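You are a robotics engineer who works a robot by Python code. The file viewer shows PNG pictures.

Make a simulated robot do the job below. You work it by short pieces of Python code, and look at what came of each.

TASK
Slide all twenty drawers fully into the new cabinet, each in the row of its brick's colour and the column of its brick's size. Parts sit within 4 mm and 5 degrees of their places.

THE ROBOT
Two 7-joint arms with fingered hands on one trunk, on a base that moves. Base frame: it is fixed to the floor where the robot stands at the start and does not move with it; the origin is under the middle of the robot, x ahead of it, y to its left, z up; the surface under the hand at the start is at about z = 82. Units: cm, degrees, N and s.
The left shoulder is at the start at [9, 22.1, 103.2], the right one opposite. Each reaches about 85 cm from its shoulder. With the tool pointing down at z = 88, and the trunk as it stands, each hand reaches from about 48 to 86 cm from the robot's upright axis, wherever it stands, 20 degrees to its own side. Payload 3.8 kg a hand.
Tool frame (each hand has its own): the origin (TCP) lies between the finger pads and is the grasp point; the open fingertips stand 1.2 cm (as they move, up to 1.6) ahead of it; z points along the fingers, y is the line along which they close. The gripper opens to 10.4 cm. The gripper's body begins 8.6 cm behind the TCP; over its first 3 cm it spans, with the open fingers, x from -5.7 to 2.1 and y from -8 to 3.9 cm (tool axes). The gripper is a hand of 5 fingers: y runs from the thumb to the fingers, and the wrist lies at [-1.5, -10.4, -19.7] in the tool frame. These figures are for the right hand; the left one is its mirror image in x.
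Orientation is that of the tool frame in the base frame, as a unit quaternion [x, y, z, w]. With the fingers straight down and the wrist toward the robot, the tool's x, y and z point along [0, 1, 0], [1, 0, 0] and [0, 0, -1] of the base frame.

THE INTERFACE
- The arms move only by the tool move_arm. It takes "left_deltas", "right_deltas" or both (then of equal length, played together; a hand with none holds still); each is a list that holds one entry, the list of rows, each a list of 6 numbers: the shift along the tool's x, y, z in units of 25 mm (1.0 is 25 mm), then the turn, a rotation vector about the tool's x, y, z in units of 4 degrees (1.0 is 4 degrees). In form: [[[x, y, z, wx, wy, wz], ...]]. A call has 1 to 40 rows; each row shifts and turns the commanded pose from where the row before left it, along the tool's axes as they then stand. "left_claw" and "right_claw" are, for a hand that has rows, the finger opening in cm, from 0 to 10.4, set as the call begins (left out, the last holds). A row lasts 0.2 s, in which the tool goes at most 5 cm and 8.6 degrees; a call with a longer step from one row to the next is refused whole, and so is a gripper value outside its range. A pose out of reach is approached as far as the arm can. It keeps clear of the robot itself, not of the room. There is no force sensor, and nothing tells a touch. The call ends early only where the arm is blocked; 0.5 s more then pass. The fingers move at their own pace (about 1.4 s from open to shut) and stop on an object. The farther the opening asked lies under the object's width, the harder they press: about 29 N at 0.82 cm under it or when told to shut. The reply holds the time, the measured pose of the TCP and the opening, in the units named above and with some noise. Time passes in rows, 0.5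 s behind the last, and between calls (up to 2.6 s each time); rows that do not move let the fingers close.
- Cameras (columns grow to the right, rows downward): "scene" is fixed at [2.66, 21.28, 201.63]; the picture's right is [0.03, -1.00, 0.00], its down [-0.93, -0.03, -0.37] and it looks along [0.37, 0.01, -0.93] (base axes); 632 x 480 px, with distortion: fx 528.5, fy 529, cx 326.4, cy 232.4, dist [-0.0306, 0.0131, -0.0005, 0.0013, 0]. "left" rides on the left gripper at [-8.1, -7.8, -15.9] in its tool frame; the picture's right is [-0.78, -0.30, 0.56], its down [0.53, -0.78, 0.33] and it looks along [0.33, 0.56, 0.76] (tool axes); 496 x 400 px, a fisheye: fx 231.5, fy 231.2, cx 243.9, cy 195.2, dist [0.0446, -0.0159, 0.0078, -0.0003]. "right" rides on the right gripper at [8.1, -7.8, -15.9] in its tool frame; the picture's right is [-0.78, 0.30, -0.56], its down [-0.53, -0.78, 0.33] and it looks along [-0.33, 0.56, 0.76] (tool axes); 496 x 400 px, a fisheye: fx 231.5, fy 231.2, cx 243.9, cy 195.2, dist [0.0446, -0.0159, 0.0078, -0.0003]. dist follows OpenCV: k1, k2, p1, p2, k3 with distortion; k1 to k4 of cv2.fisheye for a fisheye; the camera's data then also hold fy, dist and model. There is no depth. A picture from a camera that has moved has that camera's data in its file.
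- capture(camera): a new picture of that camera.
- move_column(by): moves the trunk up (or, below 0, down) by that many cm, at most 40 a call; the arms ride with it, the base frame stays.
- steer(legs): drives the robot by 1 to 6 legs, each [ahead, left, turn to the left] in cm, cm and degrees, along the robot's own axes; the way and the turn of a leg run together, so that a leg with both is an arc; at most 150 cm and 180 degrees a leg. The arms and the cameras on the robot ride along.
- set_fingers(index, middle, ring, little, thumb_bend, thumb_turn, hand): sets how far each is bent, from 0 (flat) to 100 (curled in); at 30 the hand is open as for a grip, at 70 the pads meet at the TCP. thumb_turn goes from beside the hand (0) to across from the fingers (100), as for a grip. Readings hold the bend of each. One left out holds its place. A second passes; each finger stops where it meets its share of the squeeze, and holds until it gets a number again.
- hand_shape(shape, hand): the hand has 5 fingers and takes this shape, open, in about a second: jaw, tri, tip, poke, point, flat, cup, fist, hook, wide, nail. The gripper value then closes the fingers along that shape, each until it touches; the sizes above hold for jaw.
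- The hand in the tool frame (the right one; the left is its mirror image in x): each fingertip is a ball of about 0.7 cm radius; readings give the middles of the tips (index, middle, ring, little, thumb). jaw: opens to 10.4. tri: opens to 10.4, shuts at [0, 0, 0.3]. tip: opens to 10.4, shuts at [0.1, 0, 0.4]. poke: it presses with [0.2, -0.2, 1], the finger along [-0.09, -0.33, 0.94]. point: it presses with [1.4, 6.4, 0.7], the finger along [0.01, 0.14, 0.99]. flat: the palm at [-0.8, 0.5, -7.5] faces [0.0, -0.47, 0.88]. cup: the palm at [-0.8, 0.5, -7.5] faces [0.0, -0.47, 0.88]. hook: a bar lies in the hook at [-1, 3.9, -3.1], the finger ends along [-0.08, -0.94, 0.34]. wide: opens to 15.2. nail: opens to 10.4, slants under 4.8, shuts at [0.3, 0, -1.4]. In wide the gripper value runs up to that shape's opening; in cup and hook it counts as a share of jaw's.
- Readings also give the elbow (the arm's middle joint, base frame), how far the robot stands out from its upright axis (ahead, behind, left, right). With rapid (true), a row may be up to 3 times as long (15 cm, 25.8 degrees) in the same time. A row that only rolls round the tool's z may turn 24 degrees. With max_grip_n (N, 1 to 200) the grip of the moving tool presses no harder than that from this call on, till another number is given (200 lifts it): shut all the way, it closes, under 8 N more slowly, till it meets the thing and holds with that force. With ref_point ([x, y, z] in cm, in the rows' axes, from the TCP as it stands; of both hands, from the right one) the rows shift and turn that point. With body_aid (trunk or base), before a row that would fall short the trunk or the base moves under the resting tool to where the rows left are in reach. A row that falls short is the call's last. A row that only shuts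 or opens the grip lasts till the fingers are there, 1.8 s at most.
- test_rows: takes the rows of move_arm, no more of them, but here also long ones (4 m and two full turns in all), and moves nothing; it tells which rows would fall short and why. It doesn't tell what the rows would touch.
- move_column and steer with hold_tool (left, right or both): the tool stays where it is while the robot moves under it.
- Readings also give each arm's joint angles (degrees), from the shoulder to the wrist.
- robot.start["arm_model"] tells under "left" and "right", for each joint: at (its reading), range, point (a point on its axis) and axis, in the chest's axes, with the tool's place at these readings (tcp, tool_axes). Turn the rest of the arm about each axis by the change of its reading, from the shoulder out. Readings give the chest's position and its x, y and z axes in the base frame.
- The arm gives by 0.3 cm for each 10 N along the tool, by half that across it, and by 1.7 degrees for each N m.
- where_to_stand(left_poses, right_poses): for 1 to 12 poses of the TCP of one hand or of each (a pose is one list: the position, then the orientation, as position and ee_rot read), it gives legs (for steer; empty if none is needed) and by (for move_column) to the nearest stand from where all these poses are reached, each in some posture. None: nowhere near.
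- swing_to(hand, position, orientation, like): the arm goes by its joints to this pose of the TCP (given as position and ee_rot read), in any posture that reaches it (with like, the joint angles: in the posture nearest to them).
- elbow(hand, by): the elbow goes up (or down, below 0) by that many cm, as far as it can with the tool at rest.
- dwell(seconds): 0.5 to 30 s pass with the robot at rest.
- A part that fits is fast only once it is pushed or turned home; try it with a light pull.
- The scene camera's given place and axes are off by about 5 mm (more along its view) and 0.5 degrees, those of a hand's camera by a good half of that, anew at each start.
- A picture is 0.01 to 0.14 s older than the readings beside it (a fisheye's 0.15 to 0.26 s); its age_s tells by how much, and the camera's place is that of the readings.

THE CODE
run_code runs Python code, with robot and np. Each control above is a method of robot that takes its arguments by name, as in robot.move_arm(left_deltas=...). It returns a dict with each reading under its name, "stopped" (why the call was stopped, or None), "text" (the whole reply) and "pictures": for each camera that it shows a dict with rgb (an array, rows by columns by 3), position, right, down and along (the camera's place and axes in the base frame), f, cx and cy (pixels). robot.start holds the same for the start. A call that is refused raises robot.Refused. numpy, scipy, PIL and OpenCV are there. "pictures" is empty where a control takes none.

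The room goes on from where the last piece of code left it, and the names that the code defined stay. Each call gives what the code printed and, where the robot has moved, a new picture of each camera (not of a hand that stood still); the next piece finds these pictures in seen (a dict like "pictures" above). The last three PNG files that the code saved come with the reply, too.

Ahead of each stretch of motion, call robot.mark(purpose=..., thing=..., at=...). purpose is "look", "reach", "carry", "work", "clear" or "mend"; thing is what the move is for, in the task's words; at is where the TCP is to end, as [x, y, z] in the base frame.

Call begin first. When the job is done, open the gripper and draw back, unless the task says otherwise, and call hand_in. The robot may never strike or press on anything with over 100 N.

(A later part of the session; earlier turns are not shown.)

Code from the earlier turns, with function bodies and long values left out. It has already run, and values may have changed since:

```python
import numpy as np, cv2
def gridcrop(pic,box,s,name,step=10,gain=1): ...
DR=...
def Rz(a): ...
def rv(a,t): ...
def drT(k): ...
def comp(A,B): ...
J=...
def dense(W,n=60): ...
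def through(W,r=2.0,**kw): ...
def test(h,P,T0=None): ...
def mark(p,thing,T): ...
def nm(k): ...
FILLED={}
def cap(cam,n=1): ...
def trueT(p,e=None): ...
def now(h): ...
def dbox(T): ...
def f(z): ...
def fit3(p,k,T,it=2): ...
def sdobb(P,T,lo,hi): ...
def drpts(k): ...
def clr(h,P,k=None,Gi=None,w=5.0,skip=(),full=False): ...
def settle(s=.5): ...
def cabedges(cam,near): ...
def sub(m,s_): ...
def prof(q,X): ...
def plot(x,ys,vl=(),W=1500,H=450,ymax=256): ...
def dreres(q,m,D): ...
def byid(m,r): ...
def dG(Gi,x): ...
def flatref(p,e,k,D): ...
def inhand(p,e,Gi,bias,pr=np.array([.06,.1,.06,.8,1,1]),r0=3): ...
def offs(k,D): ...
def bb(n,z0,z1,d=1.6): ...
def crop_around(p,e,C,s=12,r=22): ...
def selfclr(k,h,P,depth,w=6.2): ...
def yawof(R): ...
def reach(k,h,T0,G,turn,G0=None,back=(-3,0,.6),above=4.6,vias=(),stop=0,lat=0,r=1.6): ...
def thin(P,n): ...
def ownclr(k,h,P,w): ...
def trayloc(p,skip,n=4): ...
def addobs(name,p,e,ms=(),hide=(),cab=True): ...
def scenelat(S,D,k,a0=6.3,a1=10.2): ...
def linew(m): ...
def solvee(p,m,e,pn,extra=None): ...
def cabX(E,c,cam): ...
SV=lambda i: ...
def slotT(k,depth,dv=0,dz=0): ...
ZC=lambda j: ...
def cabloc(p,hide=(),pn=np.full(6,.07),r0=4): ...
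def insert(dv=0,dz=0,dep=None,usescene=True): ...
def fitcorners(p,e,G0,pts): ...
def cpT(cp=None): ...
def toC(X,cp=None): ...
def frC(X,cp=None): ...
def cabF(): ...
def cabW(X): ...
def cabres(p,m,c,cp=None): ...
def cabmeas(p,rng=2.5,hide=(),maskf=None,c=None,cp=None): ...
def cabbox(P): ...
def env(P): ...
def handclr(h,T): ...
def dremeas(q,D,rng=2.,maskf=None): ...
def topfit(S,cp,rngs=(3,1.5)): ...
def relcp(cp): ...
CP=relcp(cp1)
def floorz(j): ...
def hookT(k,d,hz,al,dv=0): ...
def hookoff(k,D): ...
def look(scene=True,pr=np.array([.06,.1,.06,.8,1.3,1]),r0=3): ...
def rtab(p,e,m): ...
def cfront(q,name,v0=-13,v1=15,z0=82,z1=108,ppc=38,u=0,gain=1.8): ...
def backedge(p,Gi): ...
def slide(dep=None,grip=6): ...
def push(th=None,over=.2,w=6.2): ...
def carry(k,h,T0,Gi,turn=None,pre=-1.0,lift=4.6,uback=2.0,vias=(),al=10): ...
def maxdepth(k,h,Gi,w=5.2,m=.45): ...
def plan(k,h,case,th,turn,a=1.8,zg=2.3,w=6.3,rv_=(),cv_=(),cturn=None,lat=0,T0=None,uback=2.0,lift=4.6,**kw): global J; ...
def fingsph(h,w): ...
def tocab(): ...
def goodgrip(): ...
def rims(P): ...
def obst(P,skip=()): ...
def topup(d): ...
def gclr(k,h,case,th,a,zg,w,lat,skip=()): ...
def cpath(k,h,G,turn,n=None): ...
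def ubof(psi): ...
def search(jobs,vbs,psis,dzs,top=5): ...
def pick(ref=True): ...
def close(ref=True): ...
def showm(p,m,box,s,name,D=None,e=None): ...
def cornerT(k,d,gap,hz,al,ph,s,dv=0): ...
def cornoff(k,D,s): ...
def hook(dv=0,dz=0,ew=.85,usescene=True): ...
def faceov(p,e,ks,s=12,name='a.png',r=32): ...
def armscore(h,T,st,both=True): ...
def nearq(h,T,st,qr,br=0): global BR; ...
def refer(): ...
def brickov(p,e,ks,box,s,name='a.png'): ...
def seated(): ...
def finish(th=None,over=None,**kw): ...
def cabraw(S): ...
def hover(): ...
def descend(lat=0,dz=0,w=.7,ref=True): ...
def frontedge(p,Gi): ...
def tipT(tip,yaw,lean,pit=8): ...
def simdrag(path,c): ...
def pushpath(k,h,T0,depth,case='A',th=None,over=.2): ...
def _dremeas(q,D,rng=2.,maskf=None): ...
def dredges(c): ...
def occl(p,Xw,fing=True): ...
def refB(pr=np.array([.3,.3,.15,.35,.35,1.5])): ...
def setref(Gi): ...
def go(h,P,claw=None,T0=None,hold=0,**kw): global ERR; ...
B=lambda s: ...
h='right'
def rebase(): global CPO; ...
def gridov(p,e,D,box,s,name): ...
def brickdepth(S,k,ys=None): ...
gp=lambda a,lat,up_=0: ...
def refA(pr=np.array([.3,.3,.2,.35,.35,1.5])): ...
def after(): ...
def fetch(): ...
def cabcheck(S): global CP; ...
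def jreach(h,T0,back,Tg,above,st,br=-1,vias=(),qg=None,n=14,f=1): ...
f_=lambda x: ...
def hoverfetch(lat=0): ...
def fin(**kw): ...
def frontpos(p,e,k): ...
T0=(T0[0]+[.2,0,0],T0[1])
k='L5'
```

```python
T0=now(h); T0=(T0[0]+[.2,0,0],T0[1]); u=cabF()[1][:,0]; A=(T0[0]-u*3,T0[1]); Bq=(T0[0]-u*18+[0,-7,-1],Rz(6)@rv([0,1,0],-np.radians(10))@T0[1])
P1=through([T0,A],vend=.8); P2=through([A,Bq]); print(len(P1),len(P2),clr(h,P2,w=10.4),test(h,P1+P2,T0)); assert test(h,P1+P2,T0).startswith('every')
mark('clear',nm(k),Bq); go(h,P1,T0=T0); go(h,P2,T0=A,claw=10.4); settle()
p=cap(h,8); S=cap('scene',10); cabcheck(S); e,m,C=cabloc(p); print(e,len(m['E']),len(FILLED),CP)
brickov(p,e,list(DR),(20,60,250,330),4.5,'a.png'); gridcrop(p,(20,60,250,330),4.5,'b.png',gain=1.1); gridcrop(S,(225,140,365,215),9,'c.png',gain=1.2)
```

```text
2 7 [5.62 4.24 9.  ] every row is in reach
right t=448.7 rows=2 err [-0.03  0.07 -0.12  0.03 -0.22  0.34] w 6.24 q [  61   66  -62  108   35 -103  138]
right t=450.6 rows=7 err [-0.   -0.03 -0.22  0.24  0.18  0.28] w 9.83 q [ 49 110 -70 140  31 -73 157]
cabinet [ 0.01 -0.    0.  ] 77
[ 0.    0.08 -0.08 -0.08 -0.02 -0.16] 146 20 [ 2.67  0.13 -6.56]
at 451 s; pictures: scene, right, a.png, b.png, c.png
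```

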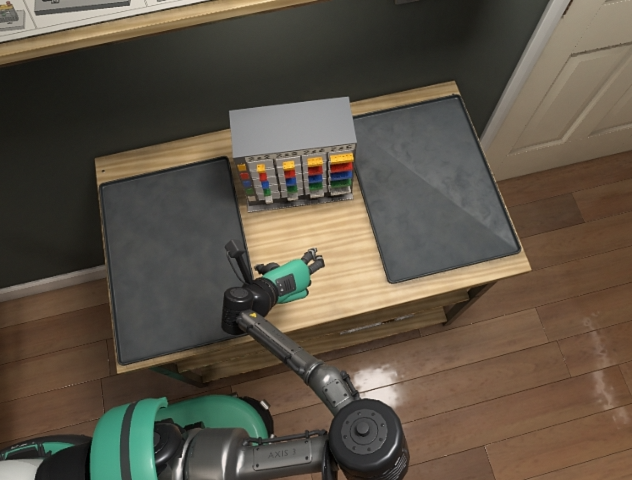

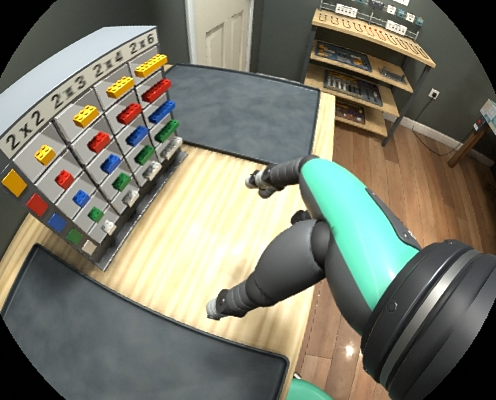

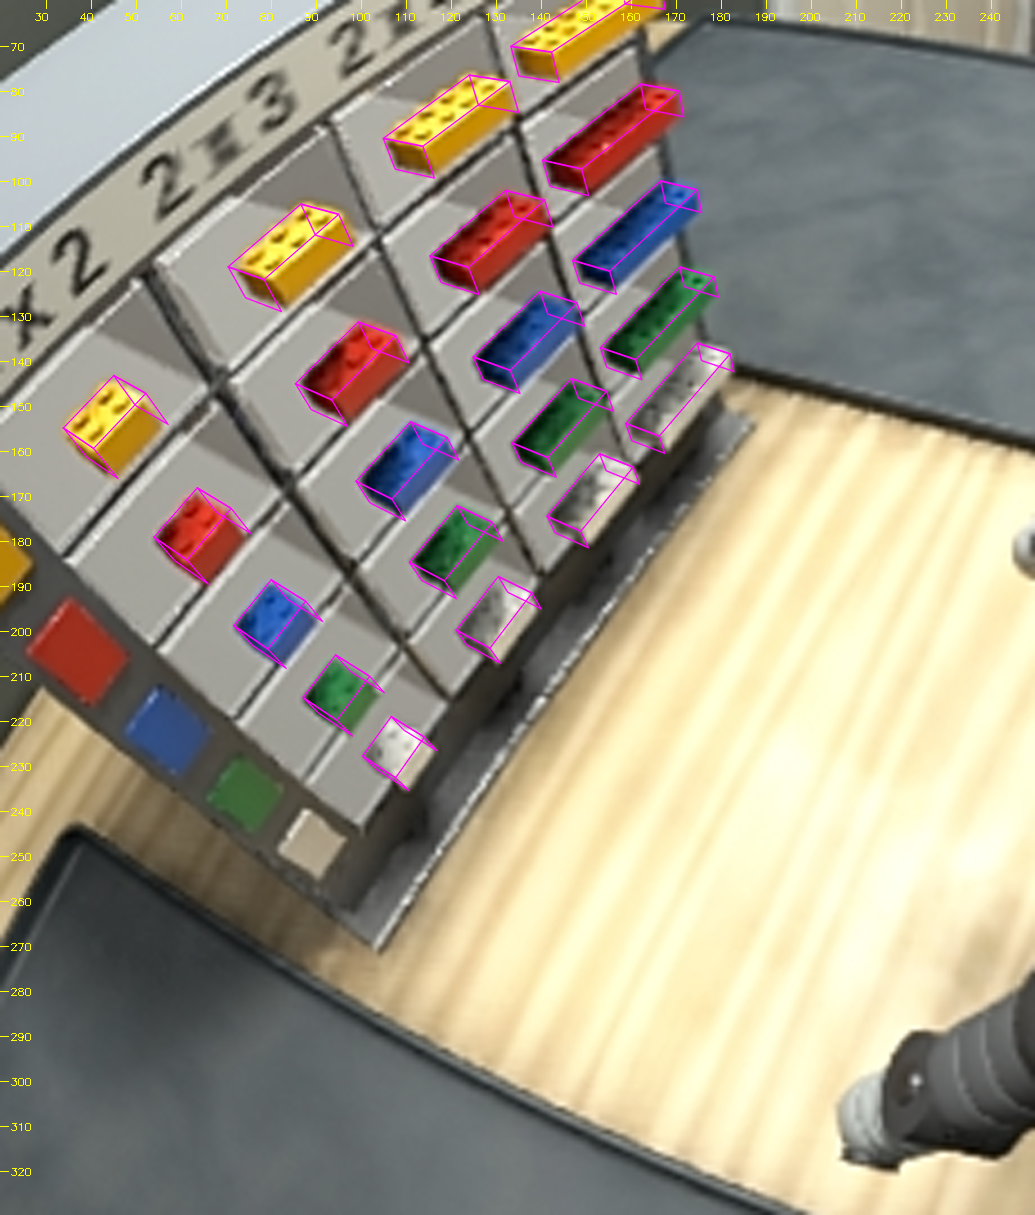

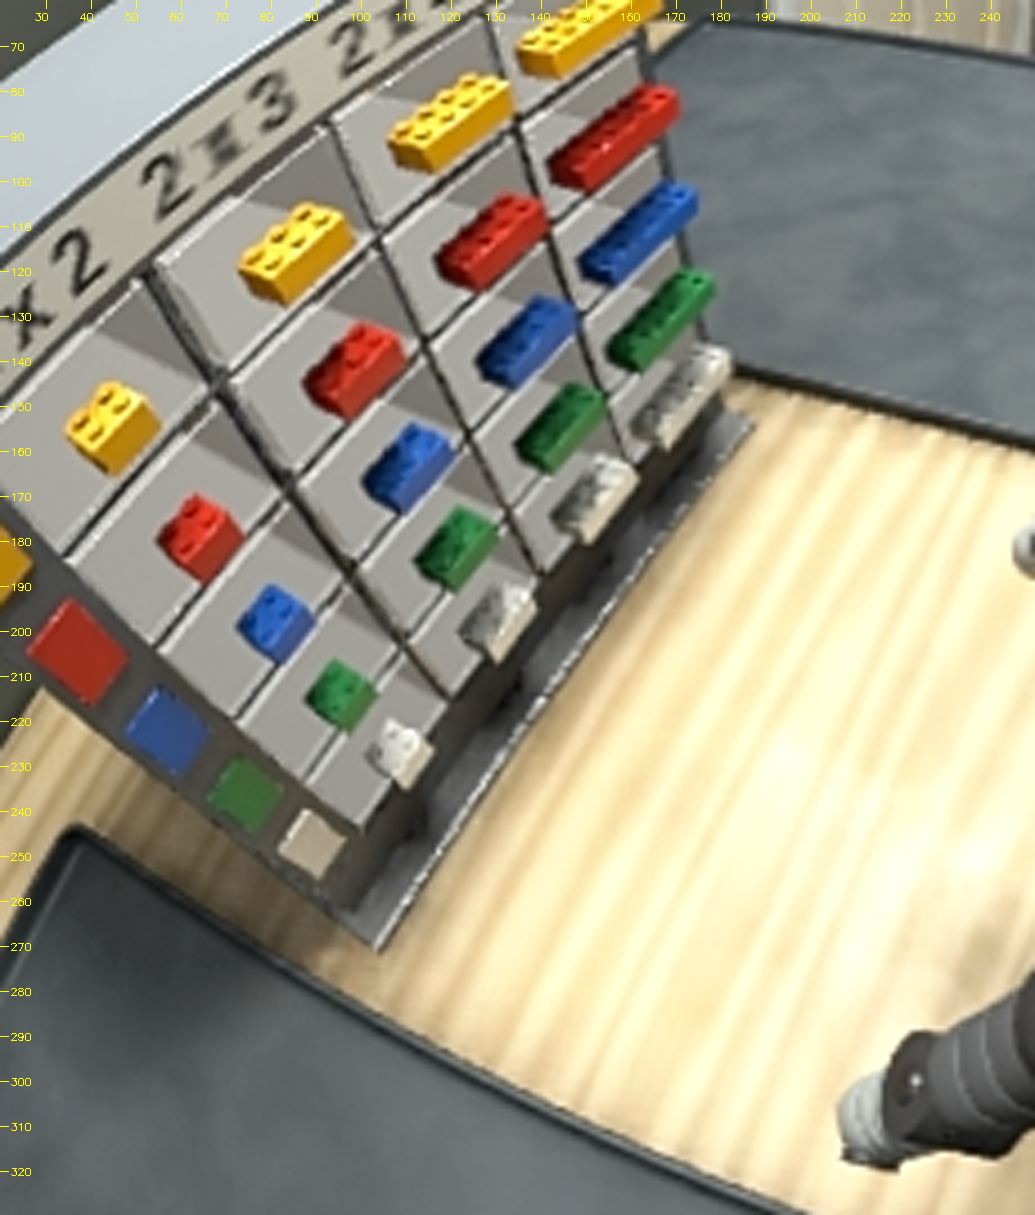

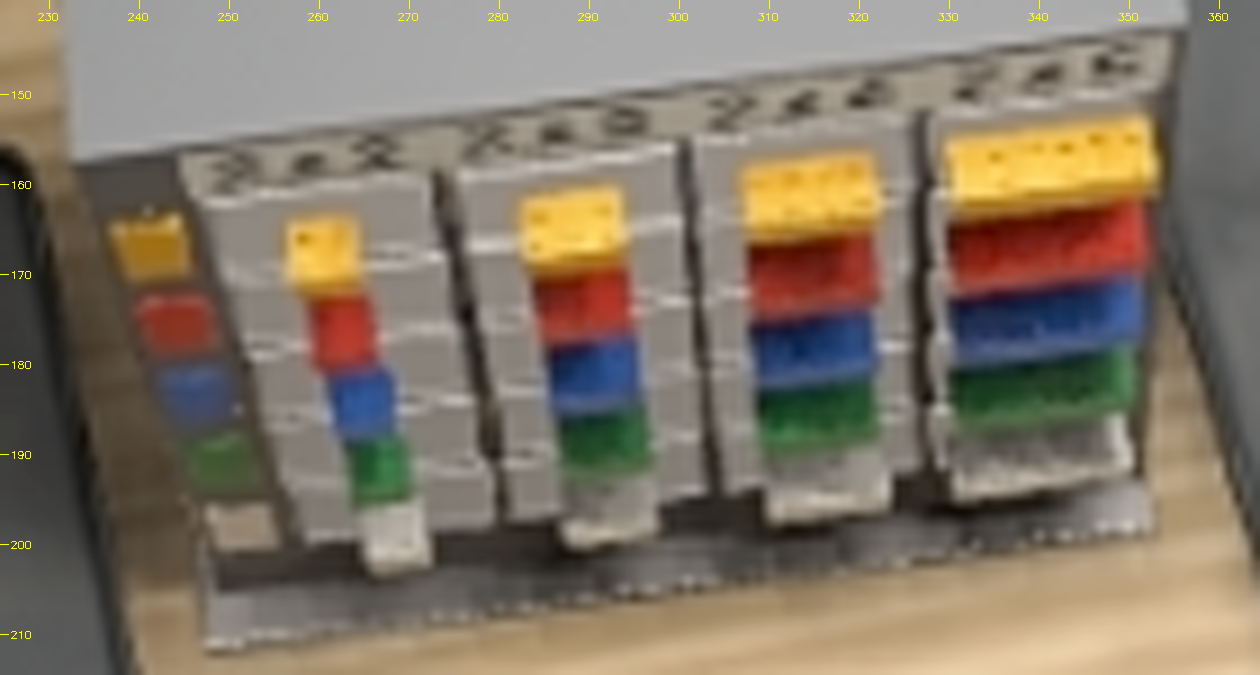

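Request:
hand_in()

```text
Handed in.
```

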